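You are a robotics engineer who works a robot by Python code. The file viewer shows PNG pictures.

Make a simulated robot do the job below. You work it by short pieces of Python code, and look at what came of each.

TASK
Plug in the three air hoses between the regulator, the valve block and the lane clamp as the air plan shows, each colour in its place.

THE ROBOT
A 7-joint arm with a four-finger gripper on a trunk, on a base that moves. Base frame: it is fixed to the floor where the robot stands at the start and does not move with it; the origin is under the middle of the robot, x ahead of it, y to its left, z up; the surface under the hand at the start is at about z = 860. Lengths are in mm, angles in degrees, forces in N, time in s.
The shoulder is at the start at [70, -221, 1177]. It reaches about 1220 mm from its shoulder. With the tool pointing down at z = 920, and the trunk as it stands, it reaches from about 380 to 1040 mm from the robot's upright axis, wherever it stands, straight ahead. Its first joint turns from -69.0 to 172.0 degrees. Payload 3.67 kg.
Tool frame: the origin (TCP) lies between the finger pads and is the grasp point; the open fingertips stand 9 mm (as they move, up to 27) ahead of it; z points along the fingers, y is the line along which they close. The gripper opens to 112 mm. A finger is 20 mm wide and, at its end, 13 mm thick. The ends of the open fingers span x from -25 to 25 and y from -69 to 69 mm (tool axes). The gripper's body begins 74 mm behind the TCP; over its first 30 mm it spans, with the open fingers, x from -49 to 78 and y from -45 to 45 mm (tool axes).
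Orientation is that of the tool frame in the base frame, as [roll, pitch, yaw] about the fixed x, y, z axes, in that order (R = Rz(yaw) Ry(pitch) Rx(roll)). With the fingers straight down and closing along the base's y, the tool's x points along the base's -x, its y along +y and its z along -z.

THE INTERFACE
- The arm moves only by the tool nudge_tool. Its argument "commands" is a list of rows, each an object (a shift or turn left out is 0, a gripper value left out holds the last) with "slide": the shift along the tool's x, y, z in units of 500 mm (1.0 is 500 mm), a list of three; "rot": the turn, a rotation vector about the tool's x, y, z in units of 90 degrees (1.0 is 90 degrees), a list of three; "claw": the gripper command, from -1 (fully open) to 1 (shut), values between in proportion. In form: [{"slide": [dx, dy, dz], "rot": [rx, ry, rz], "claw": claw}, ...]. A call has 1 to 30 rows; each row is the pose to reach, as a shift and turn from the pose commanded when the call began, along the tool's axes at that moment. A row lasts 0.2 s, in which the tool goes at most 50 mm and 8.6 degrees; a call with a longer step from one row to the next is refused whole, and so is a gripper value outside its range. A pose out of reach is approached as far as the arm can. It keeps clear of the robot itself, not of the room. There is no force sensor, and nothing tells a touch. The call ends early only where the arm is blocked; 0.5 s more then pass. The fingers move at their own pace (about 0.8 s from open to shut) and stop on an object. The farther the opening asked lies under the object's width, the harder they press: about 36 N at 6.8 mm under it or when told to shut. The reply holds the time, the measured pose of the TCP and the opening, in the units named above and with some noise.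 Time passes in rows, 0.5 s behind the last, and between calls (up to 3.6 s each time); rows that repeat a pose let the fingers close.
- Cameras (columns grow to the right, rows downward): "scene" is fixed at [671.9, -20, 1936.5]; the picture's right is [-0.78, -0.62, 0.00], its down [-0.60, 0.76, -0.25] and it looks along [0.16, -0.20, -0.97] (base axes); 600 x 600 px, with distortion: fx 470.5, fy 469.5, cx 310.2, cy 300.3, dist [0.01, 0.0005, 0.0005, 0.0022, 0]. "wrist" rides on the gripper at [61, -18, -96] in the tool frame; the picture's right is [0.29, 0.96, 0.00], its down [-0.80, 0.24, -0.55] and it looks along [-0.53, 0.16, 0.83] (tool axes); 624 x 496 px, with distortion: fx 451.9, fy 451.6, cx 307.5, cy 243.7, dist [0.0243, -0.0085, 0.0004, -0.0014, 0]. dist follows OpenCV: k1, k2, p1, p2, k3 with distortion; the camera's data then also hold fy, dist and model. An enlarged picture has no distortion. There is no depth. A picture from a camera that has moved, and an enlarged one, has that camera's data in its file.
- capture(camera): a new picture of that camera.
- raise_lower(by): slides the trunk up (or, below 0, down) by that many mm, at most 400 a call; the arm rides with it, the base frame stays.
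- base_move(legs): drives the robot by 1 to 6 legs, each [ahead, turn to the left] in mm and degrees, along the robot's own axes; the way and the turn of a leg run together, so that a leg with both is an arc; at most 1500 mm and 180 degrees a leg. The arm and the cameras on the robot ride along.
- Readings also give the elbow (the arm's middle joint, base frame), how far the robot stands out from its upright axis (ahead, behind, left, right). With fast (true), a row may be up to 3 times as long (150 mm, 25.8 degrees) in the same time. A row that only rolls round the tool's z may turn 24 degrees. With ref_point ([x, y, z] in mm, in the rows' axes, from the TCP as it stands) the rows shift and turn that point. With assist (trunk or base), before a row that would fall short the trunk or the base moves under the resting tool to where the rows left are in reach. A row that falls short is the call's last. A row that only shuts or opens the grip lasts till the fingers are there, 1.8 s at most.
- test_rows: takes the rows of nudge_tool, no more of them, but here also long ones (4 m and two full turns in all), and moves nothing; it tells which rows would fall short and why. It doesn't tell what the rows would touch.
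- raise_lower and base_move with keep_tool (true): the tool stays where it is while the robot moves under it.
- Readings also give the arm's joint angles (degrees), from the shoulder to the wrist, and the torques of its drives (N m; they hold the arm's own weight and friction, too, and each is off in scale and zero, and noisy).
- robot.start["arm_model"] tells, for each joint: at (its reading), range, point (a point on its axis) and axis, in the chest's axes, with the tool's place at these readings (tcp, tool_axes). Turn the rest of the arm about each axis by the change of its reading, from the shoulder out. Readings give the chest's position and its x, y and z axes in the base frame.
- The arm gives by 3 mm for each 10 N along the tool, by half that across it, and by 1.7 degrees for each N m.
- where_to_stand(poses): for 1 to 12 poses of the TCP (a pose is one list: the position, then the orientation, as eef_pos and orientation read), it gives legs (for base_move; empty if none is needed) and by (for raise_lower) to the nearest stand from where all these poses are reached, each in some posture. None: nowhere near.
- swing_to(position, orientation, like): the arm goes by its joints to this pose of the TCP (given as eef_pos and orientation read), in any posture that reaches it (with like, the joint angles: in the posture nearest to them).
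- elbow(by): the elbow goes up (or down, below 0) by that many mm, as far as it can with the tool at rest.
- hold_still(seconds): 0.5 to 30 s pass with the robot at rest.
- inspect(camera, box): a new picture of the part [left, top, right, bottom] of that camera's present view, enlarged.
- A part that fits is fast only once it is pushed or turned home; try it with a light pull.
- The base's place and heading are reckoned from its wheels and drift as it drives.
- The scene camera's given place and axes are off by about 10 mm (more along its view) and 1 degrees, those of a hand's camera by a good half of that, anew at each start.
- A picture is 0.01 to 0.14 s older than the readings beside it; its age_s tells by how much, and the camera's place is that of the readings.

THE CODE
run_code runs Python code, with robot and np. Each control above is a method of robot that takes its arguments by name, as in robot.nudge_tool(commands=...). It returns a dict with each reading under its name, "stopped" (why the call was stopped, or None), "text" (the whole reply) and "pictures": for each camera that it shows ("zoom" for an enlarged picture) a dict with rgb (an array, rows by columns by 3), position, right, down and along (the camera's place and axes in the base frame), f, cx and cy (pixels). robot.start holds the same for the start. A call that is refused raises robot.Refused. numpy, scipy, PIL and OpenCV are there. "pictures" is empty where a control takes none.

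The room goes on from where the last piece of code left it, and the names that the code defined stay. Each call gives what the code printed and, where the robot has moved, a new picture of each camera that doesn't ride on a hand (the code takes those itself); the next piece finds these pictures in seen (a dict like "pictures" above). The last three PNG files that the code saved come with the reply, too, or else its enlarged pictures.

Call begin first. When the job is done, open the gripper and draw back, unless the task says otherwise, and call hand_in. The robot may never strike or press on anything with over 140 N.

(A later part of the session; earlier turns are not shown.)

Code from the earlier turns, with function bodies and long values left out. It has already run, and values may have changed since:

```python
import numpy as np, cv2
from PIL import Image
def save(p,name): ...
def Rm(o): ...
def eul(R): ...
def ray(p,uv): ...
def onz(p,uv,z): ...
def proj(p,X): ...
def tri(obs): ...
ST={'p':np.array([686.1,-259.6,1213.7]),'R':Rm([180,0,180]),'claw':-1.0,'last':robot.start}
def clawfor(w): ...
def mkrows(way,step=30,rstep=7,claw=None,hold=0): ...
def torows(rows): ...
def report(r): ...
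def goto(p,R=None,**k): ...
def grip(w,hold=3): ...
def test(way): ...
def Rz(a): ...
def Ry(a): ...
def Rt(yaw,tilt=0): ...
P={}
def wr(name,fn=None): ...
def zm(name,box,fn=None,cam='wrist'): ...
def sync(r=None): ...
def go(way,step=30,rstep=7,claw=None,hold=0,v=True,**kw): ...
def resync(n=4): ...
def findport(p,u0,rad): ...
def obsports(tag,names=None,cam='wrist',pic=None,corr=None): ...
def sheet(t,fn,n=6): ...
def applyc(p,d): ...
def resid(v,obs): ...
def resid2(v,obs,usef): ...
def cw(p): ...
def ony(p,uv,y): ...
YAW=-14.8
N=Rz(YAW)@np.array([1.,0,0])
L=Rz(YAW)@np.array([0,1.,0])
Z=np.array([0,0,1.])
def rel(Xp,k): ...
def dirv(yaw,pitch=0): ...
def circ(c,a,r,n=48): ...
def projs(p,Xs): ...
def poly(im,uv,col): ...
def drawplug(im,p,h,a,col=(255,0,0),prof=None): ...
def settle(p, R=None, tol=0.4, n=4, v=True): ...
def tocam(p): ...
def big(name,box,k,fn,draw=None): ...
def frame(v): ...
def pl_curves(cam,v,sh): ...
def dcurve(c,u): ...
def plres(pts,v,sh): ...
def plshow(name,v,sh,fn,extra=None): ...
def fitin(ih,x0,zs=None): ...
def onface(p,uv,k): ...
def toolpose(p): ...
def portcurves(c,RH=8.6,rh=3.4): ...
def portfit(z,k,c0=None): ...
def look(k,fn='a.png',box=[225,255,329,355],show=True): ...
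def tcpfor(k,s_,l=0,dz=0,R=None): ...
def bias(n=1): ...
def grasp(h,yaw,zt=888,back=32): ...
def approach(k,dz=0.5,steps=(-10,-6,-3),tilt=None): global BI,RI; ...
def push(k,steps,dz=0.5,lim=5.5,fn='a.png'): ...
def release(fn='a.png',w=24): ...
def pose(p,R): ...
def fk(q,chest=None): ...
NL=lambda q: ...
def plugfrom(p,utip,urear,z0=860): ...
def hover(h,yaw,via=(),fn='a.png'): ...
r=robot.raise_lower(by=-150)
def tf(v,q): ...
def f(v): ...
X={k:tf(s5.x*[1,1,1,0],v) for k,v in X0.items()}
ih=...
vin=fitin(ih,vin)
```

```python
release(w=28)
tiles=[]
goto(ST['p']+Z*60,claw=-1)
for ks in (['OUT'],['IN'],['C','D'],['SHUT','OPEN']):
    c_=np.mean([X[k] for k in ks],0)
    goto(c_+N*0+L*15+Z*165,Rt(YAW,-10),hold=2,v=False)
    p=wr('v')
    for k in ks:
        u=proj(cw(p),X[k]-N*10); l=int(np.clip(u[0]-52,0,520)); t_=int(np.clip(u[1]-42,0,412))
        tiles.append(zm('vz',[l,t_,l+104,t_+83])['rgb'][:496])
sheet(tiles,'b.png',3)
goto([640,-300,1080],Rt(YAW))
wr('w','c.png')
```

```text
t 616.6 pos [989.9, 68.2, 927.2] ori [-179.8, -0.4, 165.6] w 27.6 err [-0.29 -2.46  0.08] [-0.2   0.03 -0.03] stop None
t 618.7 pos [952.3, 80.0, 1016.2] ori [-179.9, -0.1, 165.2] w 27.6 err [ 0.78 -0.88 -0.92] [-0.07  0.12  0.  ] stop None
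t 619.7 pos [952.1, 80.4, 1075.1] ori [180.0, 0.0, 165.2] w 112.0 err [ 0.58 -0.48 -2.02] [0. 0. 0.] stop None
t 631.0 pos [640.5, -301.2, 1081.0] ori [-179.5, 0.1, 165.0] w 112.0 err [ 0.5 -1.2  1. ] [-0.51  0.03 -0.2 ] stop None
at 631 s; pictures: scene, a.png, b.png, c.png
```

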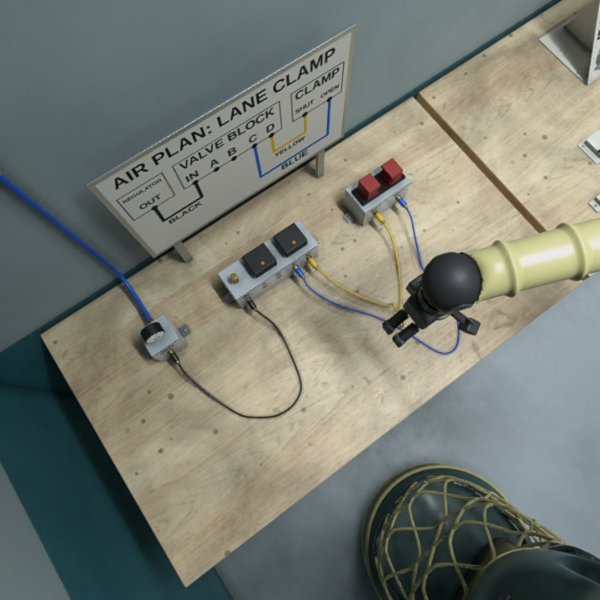

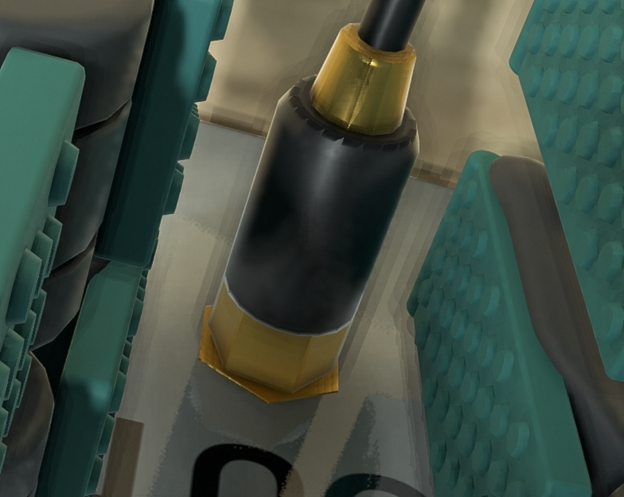

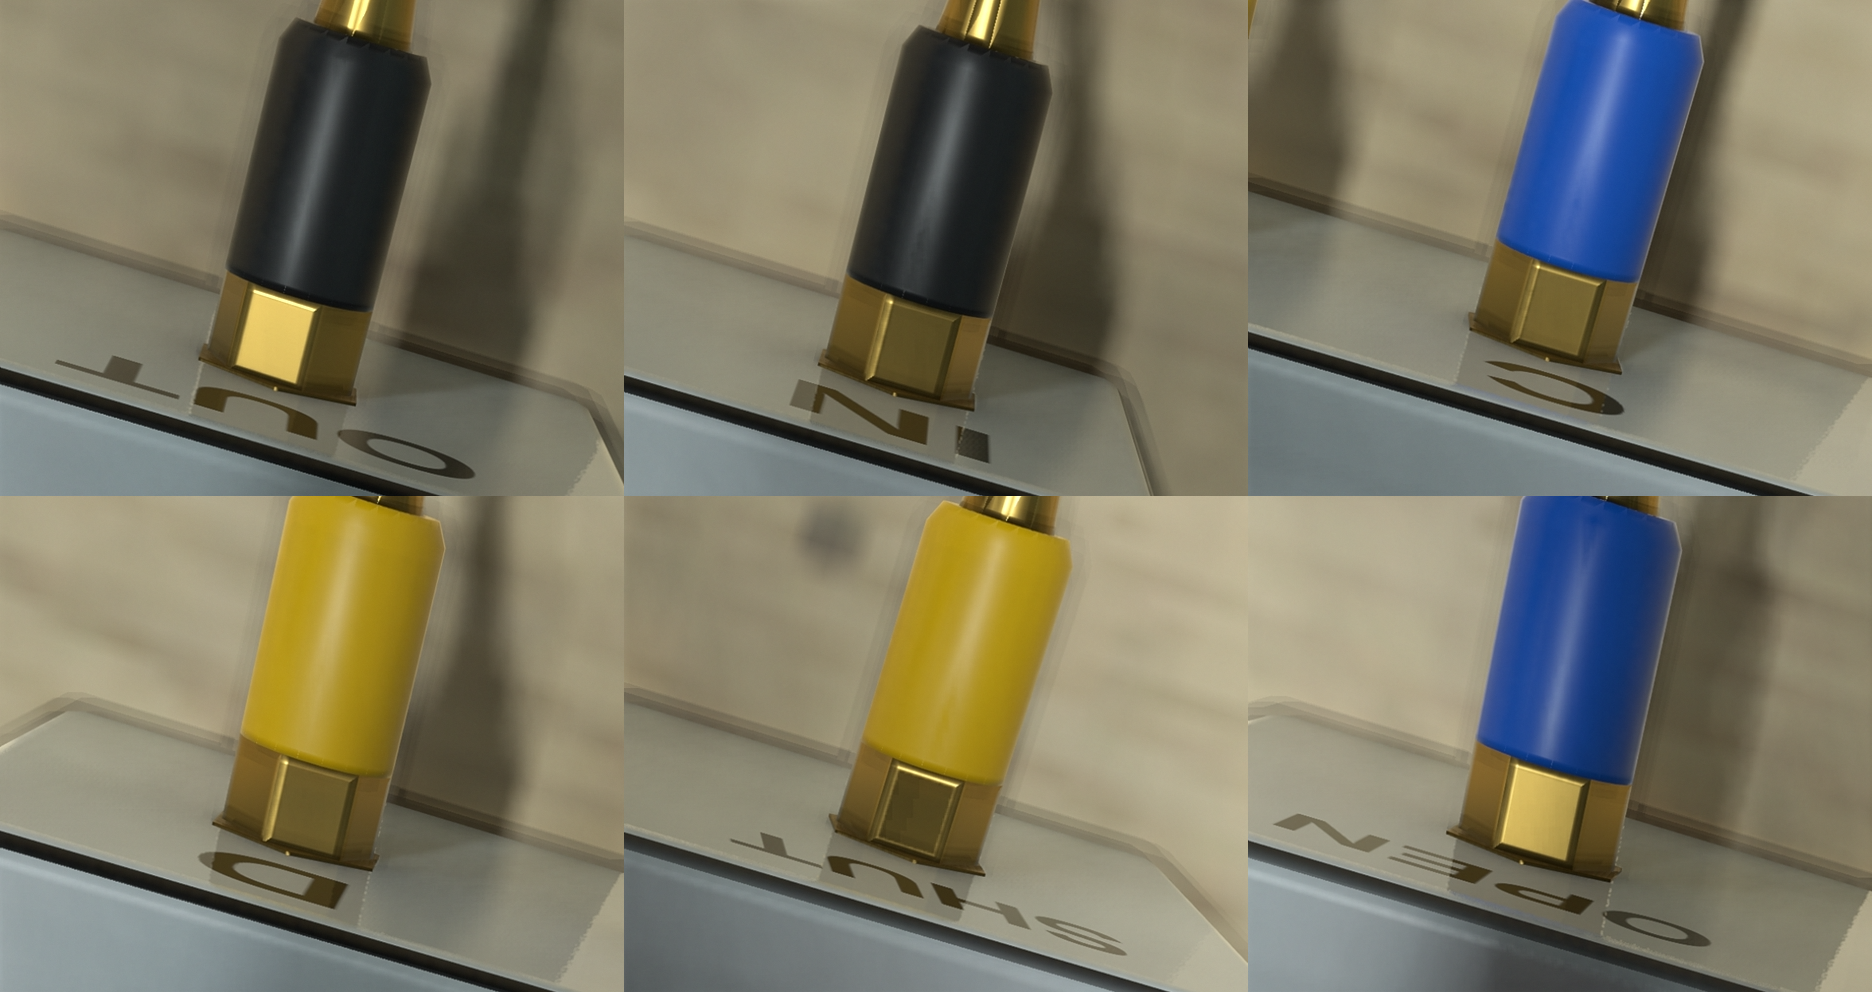

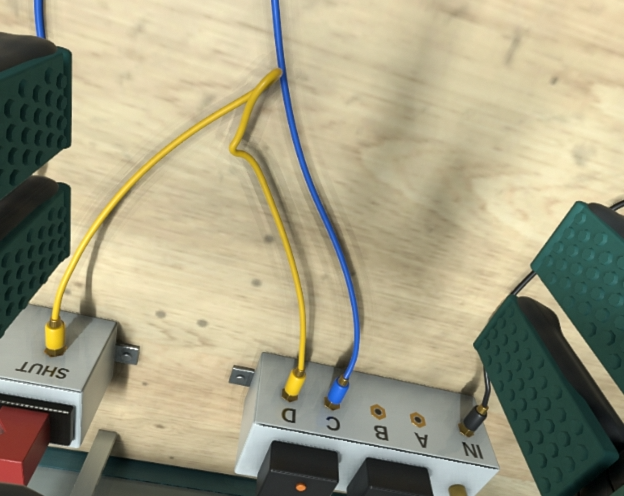

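```python
ims=[]
for p_,R_ in (([660,-270,985],Rt(-100,15)),([690,-470,985],Rt(90,15))):
    goto([p_[0],p_[1],1040],R_,rstep=8,v=False); goto(p_,R_,hold=1)
    p=wr('v'); u=proj(cw(p),[665,-365,885]); l=int(np.clip(u[0]-150,0,324)); t_=int(np.clip(u[1]-120,0,256))
    ims.append(zm('vz',[l,t_,l+300,t_+239])['rgb'][:496])
Image.fromarray(np.hstack(ims)).save('a.png')
```

```text
t 634.5 pos [661.3, -270.8, 986.2] ori [180.0, 15.3, 80.0] w 112.0 err [ 1.3 -0.8  1.2] [-0.3   0.05  0.  ] stop None
STOPPED time: 639.9
eef_pos: [686.7, -454.2, 1037.6]
orientation: [-179.9, 14.8, -77.3]
gripper_width: 112.0
joint angles: [90.2, -20.4, -97.5, 107.2, 85.8, -111.8, 172.4]
joint torques: [41.6, -0.97, -17.59, -2.54, -0.45, -0.25, 0.07]
elbow: [617.9, -40.0, 1191.1]
out of reach, approached as far as the arm can: row 21 (row 21: joint 7 at its end (1 is at the shoulder); short by 6.0 mm and 5.0 degrees)
joints allow a turn about the tool's z of: [0.0, -350.0]
trunk travel left (down, up): [-625.0, 215.0]
robot x, y, heading: [43.3, 8.5, 2.5]
stands out: [705.0, 280.0, 300.0, 602.0]
chest position: [44.5, 9.5, 1183.5]
chest axes: [[0.999, 0.0439, -0.0001], [-0.0439, 0.999, 0.0002], [0.0001, -0.0002, 1.0]]
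Traceback (most recent call last):
  File "code99", line 4, in <module>
    goto([p_[0],p_[1],1040],R_,rstep=8,v=False); goto(p_,R_,hold=1)
    ~~~~^^^^^^^^^^^^^^^^^^^^^^^^^^^^^^^^^^^^^^^
  File "code3", line 39, in goto
    def goto(p,R=None,**k): return go([(p,ST['R'] if R is None else R)],**k)
                                   ~~^^^^^^^^^^^^^^^^^^^^^^^^^^^^^^^^^^^^^^^
  File "code4", line 16, in go
    raise RuntimeError('stopped')
RuntimeError: stopped
at 640 s; pictures: scene, 851_zoom.png
```

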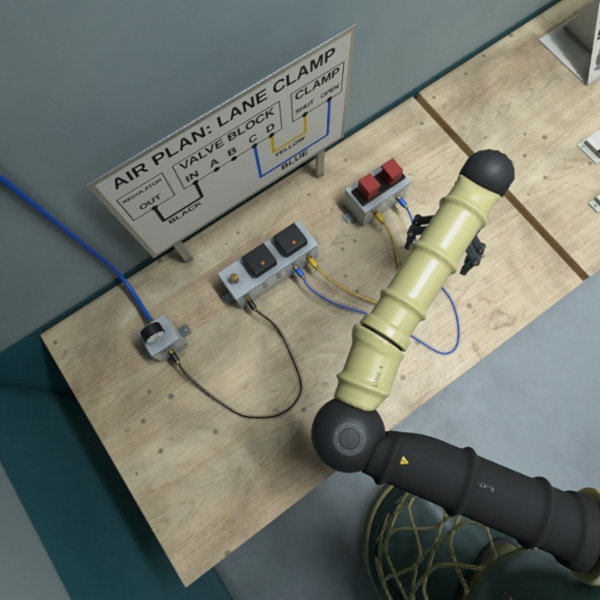

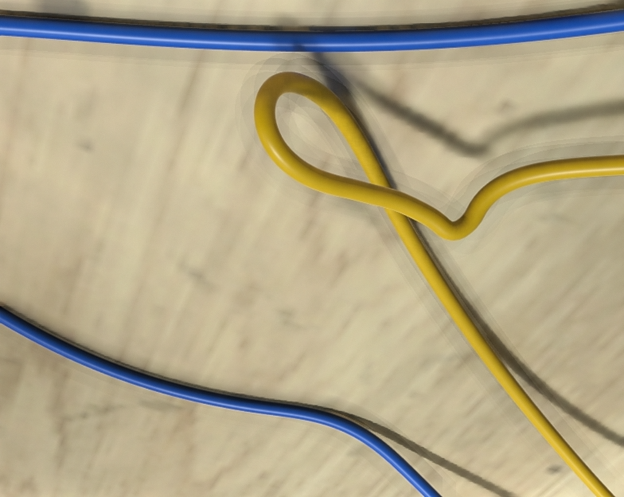

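```python
V1=P['vz']
go([([680,-420,1060],Rt(170)),([670,-380,1060],Rt(-110)),([640,-370,1040],Rt(-40))],rstep=8)
r=robot.elbow(by=250); print(r['elbow'],r['joint angles']); resync(2)
goto([620,-375,990],Rt(0,15),hold=1)
p=wr('v'); u=proj(cw(p),[675,-370,885]); l=int(np.clip(u[0]-150,0,324)); t_=int(np.clip(u[1]-120,0,256))
V2=zm('vz2',[l,t_,l+300,t_+239],'a.png'); print(ST['last']['elbow'],ST['last']['joint angles'])
```

```text
STOPPED time: 642.2
eef_pos: [683.8, -433.6, 1050.0]
orientation: [-178.0, 6.0, -35.7]
gripper_width: 112.0
joint angles: [120.7, -22.5, -64.8, 110.7, 64.4, -75.7, 141.4]
joint torques: [38.8, -1.78, -16.41, -8.05, -0.54, -0.07, 0.15]
elbow: [547.9, -19.8, 1421.3]
out of reach, approached as far as the arm can: row 6 (row 6: the arm would meet the robot's body; short by 2.0 mm and 4.0 degrees)
joints allow a turn about the tool's z of: [30.0, -360.0]
trunk travel left (down, up): [-632.0, 208.0]
robot x, y, heading: [43.3, 8.5, 2.5]
stands out: [709.0, 280.0, 300.0, 549.0]
chest position: [44.2, 8.8, 1185.9]
chest axes: [[0.999, 0.0438, -0.0007], [-0.0438, 0.999, 0.0004], [0.0007, -0.0003, 1.0]]
Traceback (most recent call last):
  File "code100", line 3, in <module>
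    go([([680,-420,1060],Rt(170)),([670,-380,1060],Rt(-110)),([640,-370,1040],Rt(-40))],rstep=8)
    ~~^^^^^^^^^^^^^^^^^^^^^^^^^^^^^^^^^^^^^^^^^^^^^^^^^^^^^^^^^^^^^^^^^^^^^^^^^^^^^^^^^^^^^^^^^^
  File "code4", line 16, in go
    raise RuntimeError('stopped')
RuntimeError: stopped
at 642 s; pictures: scene
```

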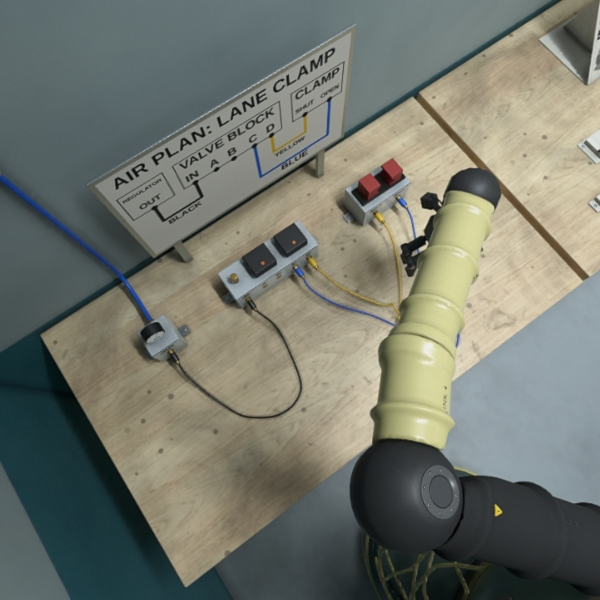

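```python
resync(1)
r=robot.elbow(by=150); print(r['text']); resync(1)
way=[([740,-430,1080],Rt(175)),([740,-410,1080],Rt(-110)),([700,-380,1060],Rt(-40))]
tx=test(way); print(tx)
if 'short' not in tx:
    go(way,rstep=6); print(ST['last']['elbow'],ST['last']['joint angles'])
```

```text
time: 644.5
eef_pos: [683.4, -433.3, 1051.2]
orientation: [-178.0, 5.9, -36.0]
gripper_width: 112.0
joint angles: [140.9, -7.3, -40.1, 110.7, 39.9, -54.6, 159.4]
joint torques: [34.55, -6.89, -10.75, -11.51, -0.34, -0.05, -0.05]
elbow: [471.0, -150.0, 1570.9]
trunk travel left (down, up): [-632.0, 208.0]
robot x, y, heading: [43.3, 8.5, 2.5]
stands out: [710.0, 280.0, 300.0, 561.0]
chest position: [44.6, 10.0, 1183.7]
chest axes: [[0.999, 0.0439, -0.0005], [-0.0439, 0.999, -0.0001], [0.0005, 0.0001, 1.0]]
every row is in reach
t 652.1 pos [699.9, -379.0, 1060.6] ori [-180.0, 0.4, 140.0] w 112.0 err [-0.1  1.   0.6] [-0.26 -0.31 -0.  ] stop None
[354.5, -378.3, 1621.3] [157.1, 19.5, -9.4, 114.0, -21.8, -41.2, 42.6]
at 652 s; pictures: scene
```

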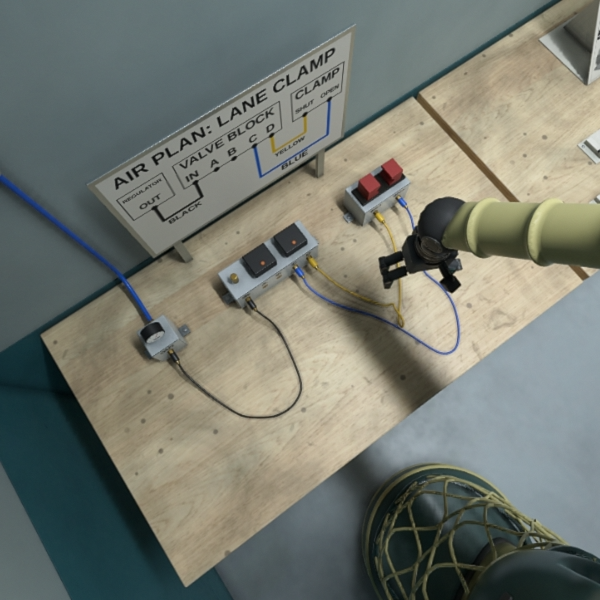

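```python
ims=[]
for nm,p_,R_ in (('va',[660,-430,990],Rt(50,12)),('vb',[690,-330,1000],Rt(-90,-10))):
    tx=test([(p_,R_)]); print(tx)
    if 'short' in tx: continue
    goto(p_,R_,hold=1,rstep=6)
    p=wr('v'); u=proj(cw(p),[675,-365,885]); l=int(np.clip(u[0]-150,0,324)); t_=int(np.clip(u[1]-120,0,256))
    ims.append(zm(nm,[l,t_,l+300,t_+239])['rgb'][:496])
Image.fromarray(np.hstack(ims)).save('a.png')
```

```text
every row is in reach
t 655.8 pos [659.5, -430.8, 990.0] ori [-179.7, 11.9, -129.9] w 112.0 err [-0.5 -0.8  0. ] [-0.27 -0.16  0.04] stop None
every row is in reach
t 661.3 pos [690.0, -330.1, 999.7] ori [179.9, -9.9, 89.8] w 112.0 err [ 0.  -0.1 -0.3] [-0.1  -0.1  -0.22] stop None
at 661 s; pictures: scene, a.png
```

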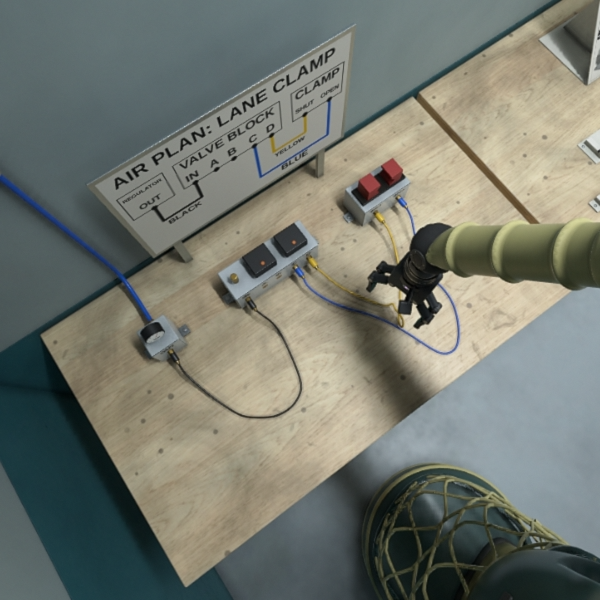

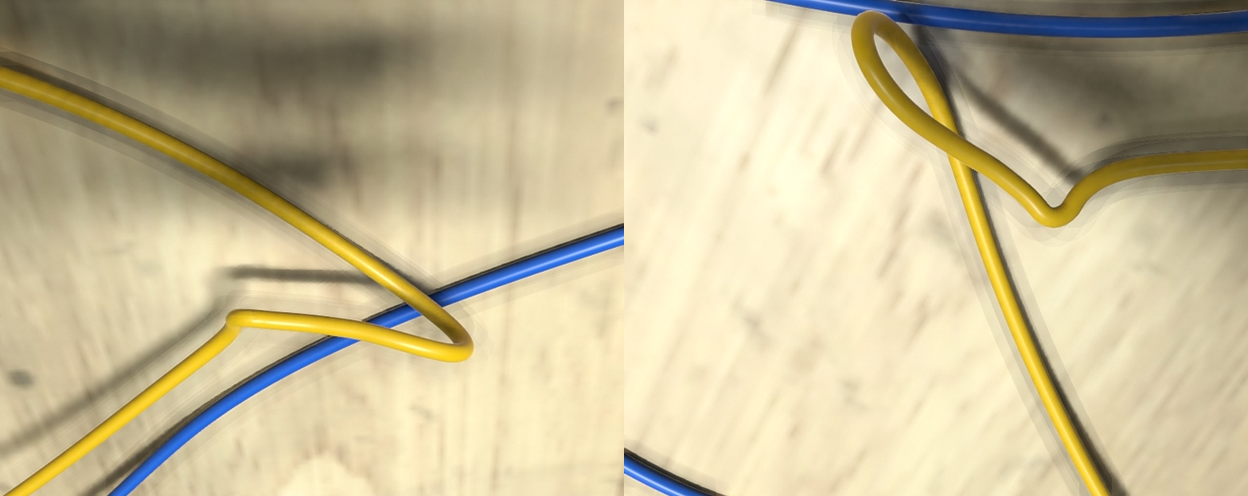

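```python
a=cw(P['va']);b=cw(P['vb']);c=cw(V1)
print('kink',tri([(a,(233,319)),(b,(429,217)),(c,(456,230))]))
print('apex',tri([(a,(464,350)),(b,(243,22)),(c,(278,84))]))
def match(ub,curve):
    best=None
    for A,B in zip(curve[:-1],curve[1:]):
        for t in np.linspace(0,1,15):
            ua=np.array(A)*(1-t)+np.array(B)*t; q,e=tri([(a,ua),(b,ub)])
            if best is None or e[0]<best[1]: best=(q,e[0])
    return best
c1=[(10,500),(100,432),(180,373),(225,337),(233,319)]; c2=[(233,319),(300,323),(380,334),(440,352),(464,350)]
for ub in [(620,160),(540,162),(490,170),(460,185),(445,207)]: print(ub,match(ub,c1))
for ub in [(410,208),(370,175),(330,148),(280,110),(245,65)]: print(ub,match(ub,c2))
```

```text
kink (array([ 699.9 , -351.06,  884.95]), [1.67, 1.03, 0.81])
apex (array([ 650.38, -318.69,  882.39]), [0.82, 1.58, 1.64])
(620, 160) (array([ 739.31, -327.16,  879.8 ]), 0.46)
(540, 162) (array([ 721.53, -333.1 ,  876.13]), 0.23)
(490, 170) (array([ 711.01, -338.12,  876.32]), 0.12)
(460, 185) (array([ 705.32, -343.6 ,  875.73]), 0.13)
(445, 207) (array([ 702.78, -348.23,  881.35]), 0.32)
(410, 208) (array([ 694.31, -349.15,  886.19]), 0.16)
(370, 175) (array([ 683.24, -343.91,  886.58]), 0.24)
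(330, 148) (array([ 673.62, -340.04,  888.21]), 0.11)
(280, 110) (array([ 661.56, -334.23,  891.1 ]), 0.04)
(245, 65) (array([ 652.62, -327.15,  890.87]), 0.05)
at 661 s; pictures: none, as the robot has not moved
```

```python
go([([710,-341,960],Rt(12))],rstep=6,claw=clawfor(34))
goto(np.array([710,-341,898.5])-bias(),step=10,hold=1)
w1=wr('w')['rgb']
grip(6,hold=2)
robot.hold_still(seconds=10)
w2=wr('w')['rgb']
grip(30,hold=2)
w3=wr('w')['rgb']
Image.fromarray(np.hstack([w1,w2,w3])).save('a.png')
goto(ST['p']+Z*90,step=12)
goto([690,-330,1000],Rt(-90,-10),rstep=6,claw=-1)
p=wr('v','b.png')
```

```text
t 665.2 pos [709.8, -341.2, 960.2] ori [-179.7, 0.0, -167.9] w 34.5 err [-0.2 -0.2  0.2] [-0.29 -0.06  0.1 ] stop None
t 667.0 pos [711.1, -339.9, 898.6] ori [-179.7, 0.1, -168.2] w 34.5 err [0.9 0.9 0.3] [-0.27 -0.16 -0.2 ] stop None
t 668.9 pos [711.3, -339.9, 898.6] ori [-179.8, 0.0, -168.1] w 5.1 err [1.1 0.9 0.3] [-0.2  -0.04 -0.1 ] stop None
t 679.9 pos [711.0, -339.9, 898.9] ori [-179.8, 0.0, -168.1] w 30.4 err [0.8 0.9 0.6] [-0.2  -0.04 -0.1 ] stop None
t 682.0 pos [710.2, -340.9, 989.2] ori [-179.8, 0.0, -168.1] w 30.4 err [ 0.  -0.1  0.9] [-0.2  -0.04 -0.1 ] stop None
t 686.0 pos [690.4, -330.0, 999.0] ori [179.9, -10.1, 89.9] w 112.1 err [ 0.4  0.  -1. ] [ 0.1  -0.1  -0.12] stop None
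at 686 s; pictures: scene, a.png, b.png
```

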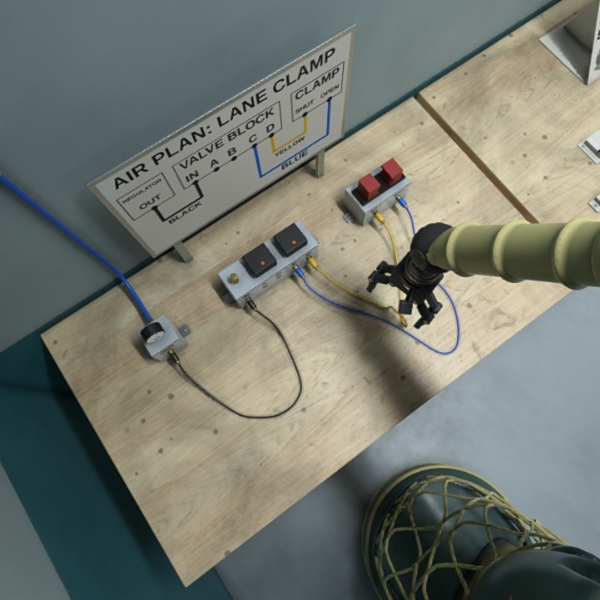

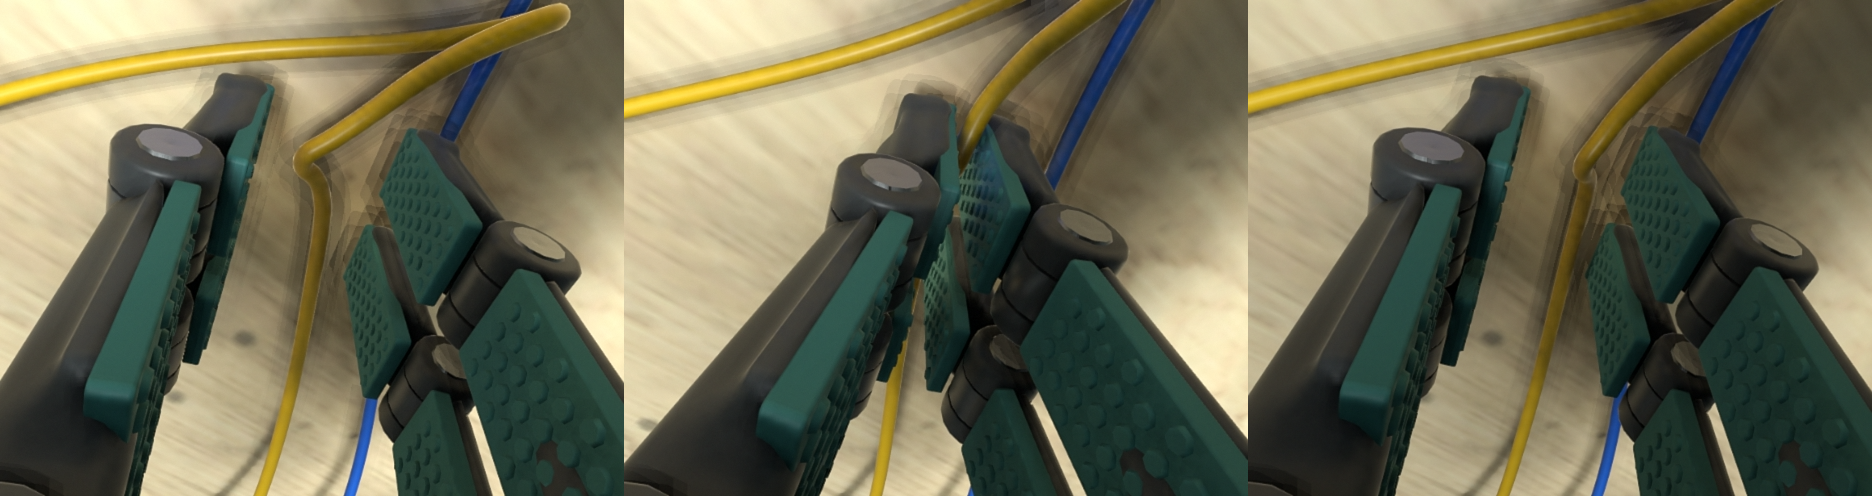

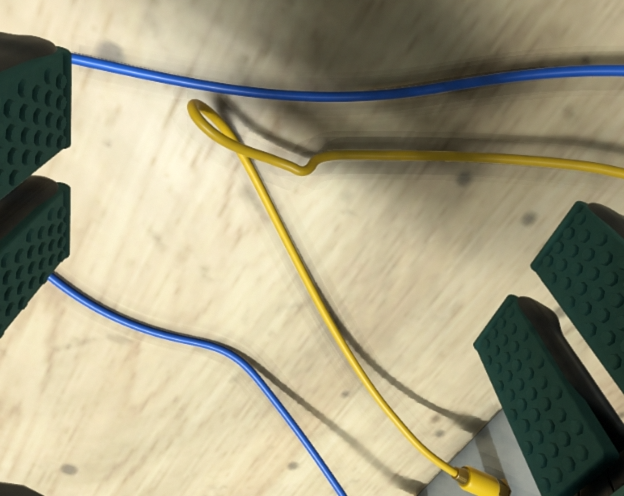

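```python
tiles=[]
goto([720,-330,1070],Rt(YAW),rstep=7)
for ks in (['C','D'],['SHUT','OPEN']):
    c_=np.mean([X[k] for k in ks],0)
    goto(c_+L*15+Z*165,Rt(YAW,-10),hold=2,v=False)
    p=wr('v')
    for k in ks:
        u=proj(cw(p),X[k]-N*10); l=int(np.clip(u[0]-52,0,520)); t_=int(np.clip(u[1]-42,0,412))
        tiles.append(zm('vz',[l,t_,l+104,t_+83])['rgb'][:496])
sheet(tiles,'b.png',2)
way=[([700,-480,1150],Rt(YAW)),([560,-560,1200],Rt(YAW))]; print(test(way)); go(way,claw=-1)
robot.hold_still(seconds=5)
zm('sc',[110,130,480,500],'c.png',cam='scene')
```

```text
t 688.6 pos [718.8, -329.2, 1071.3] ori [180.0, 0.5, 165.3] w 112.1 err [-1.2  0.8  1.3] [-0.13 -0.48  0.1 ] stop None
every row is in reach
t 697.2 pos [557.6, -558.4, 1200.9] ori [179.9, 0.3, 165.2] w 112.1 err [-2.4  1.6  0.9] [ 0.02 -0.32  0.  ] stop None
at 702 s; pictures: scene, b.png, c.png
```

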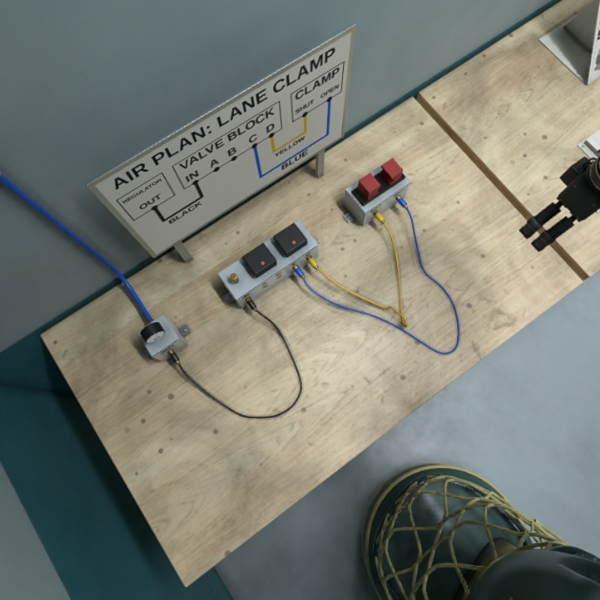

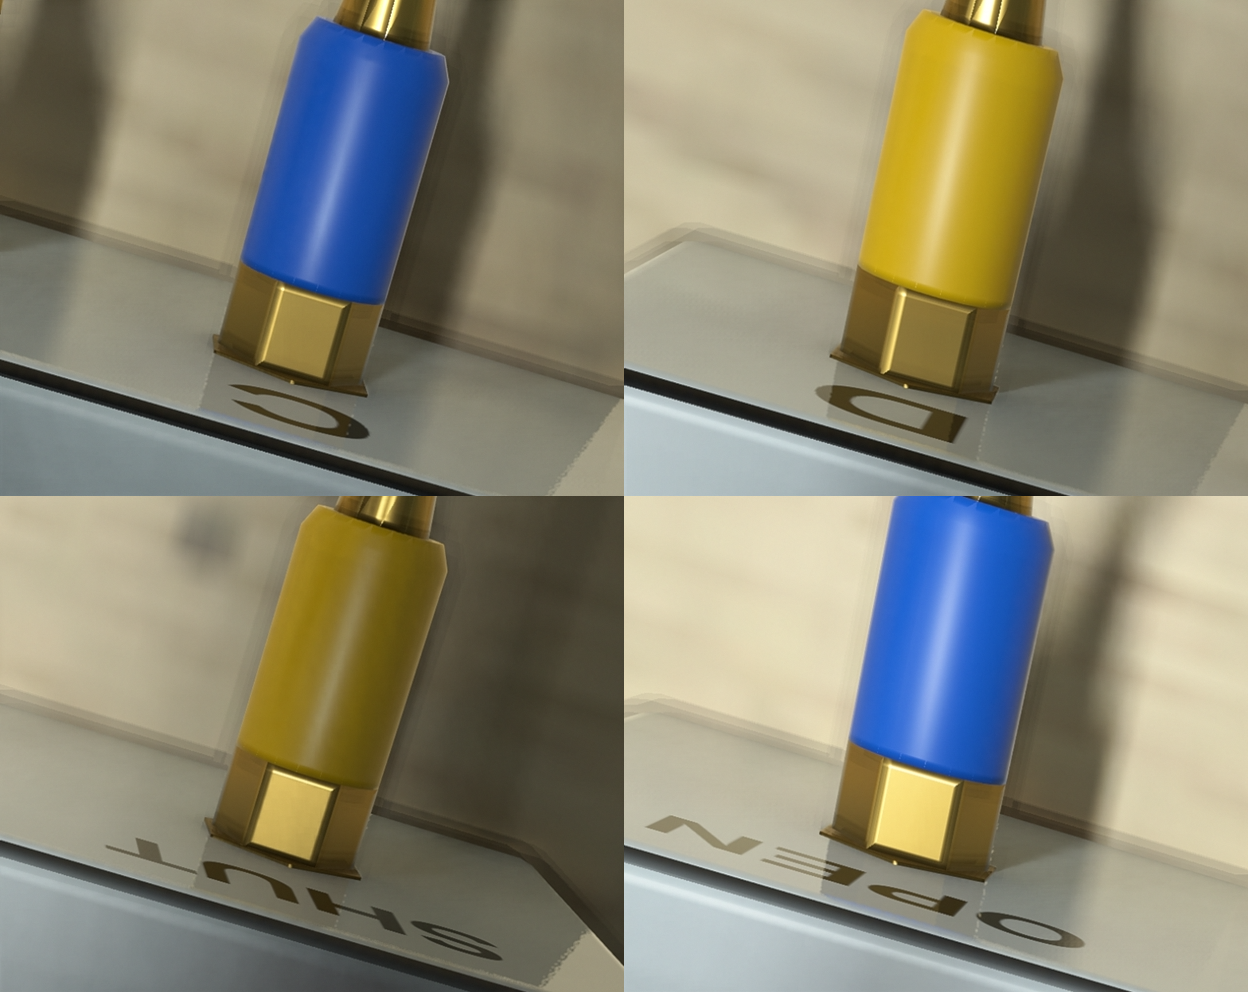

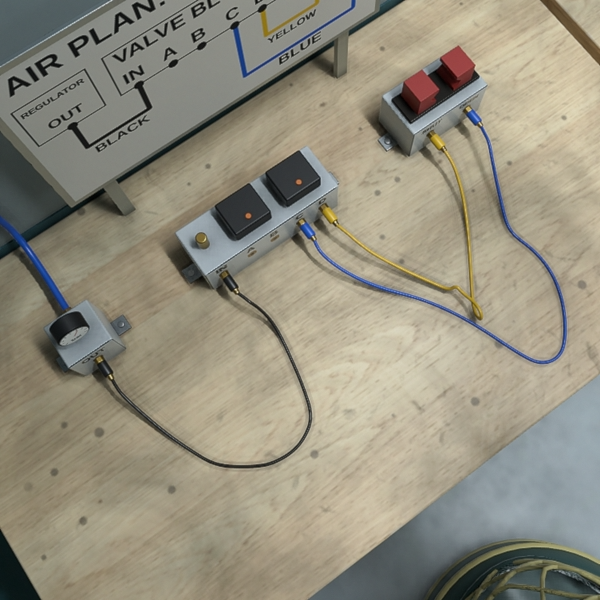

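Request:
hand_in()

```text
Handed in.
```

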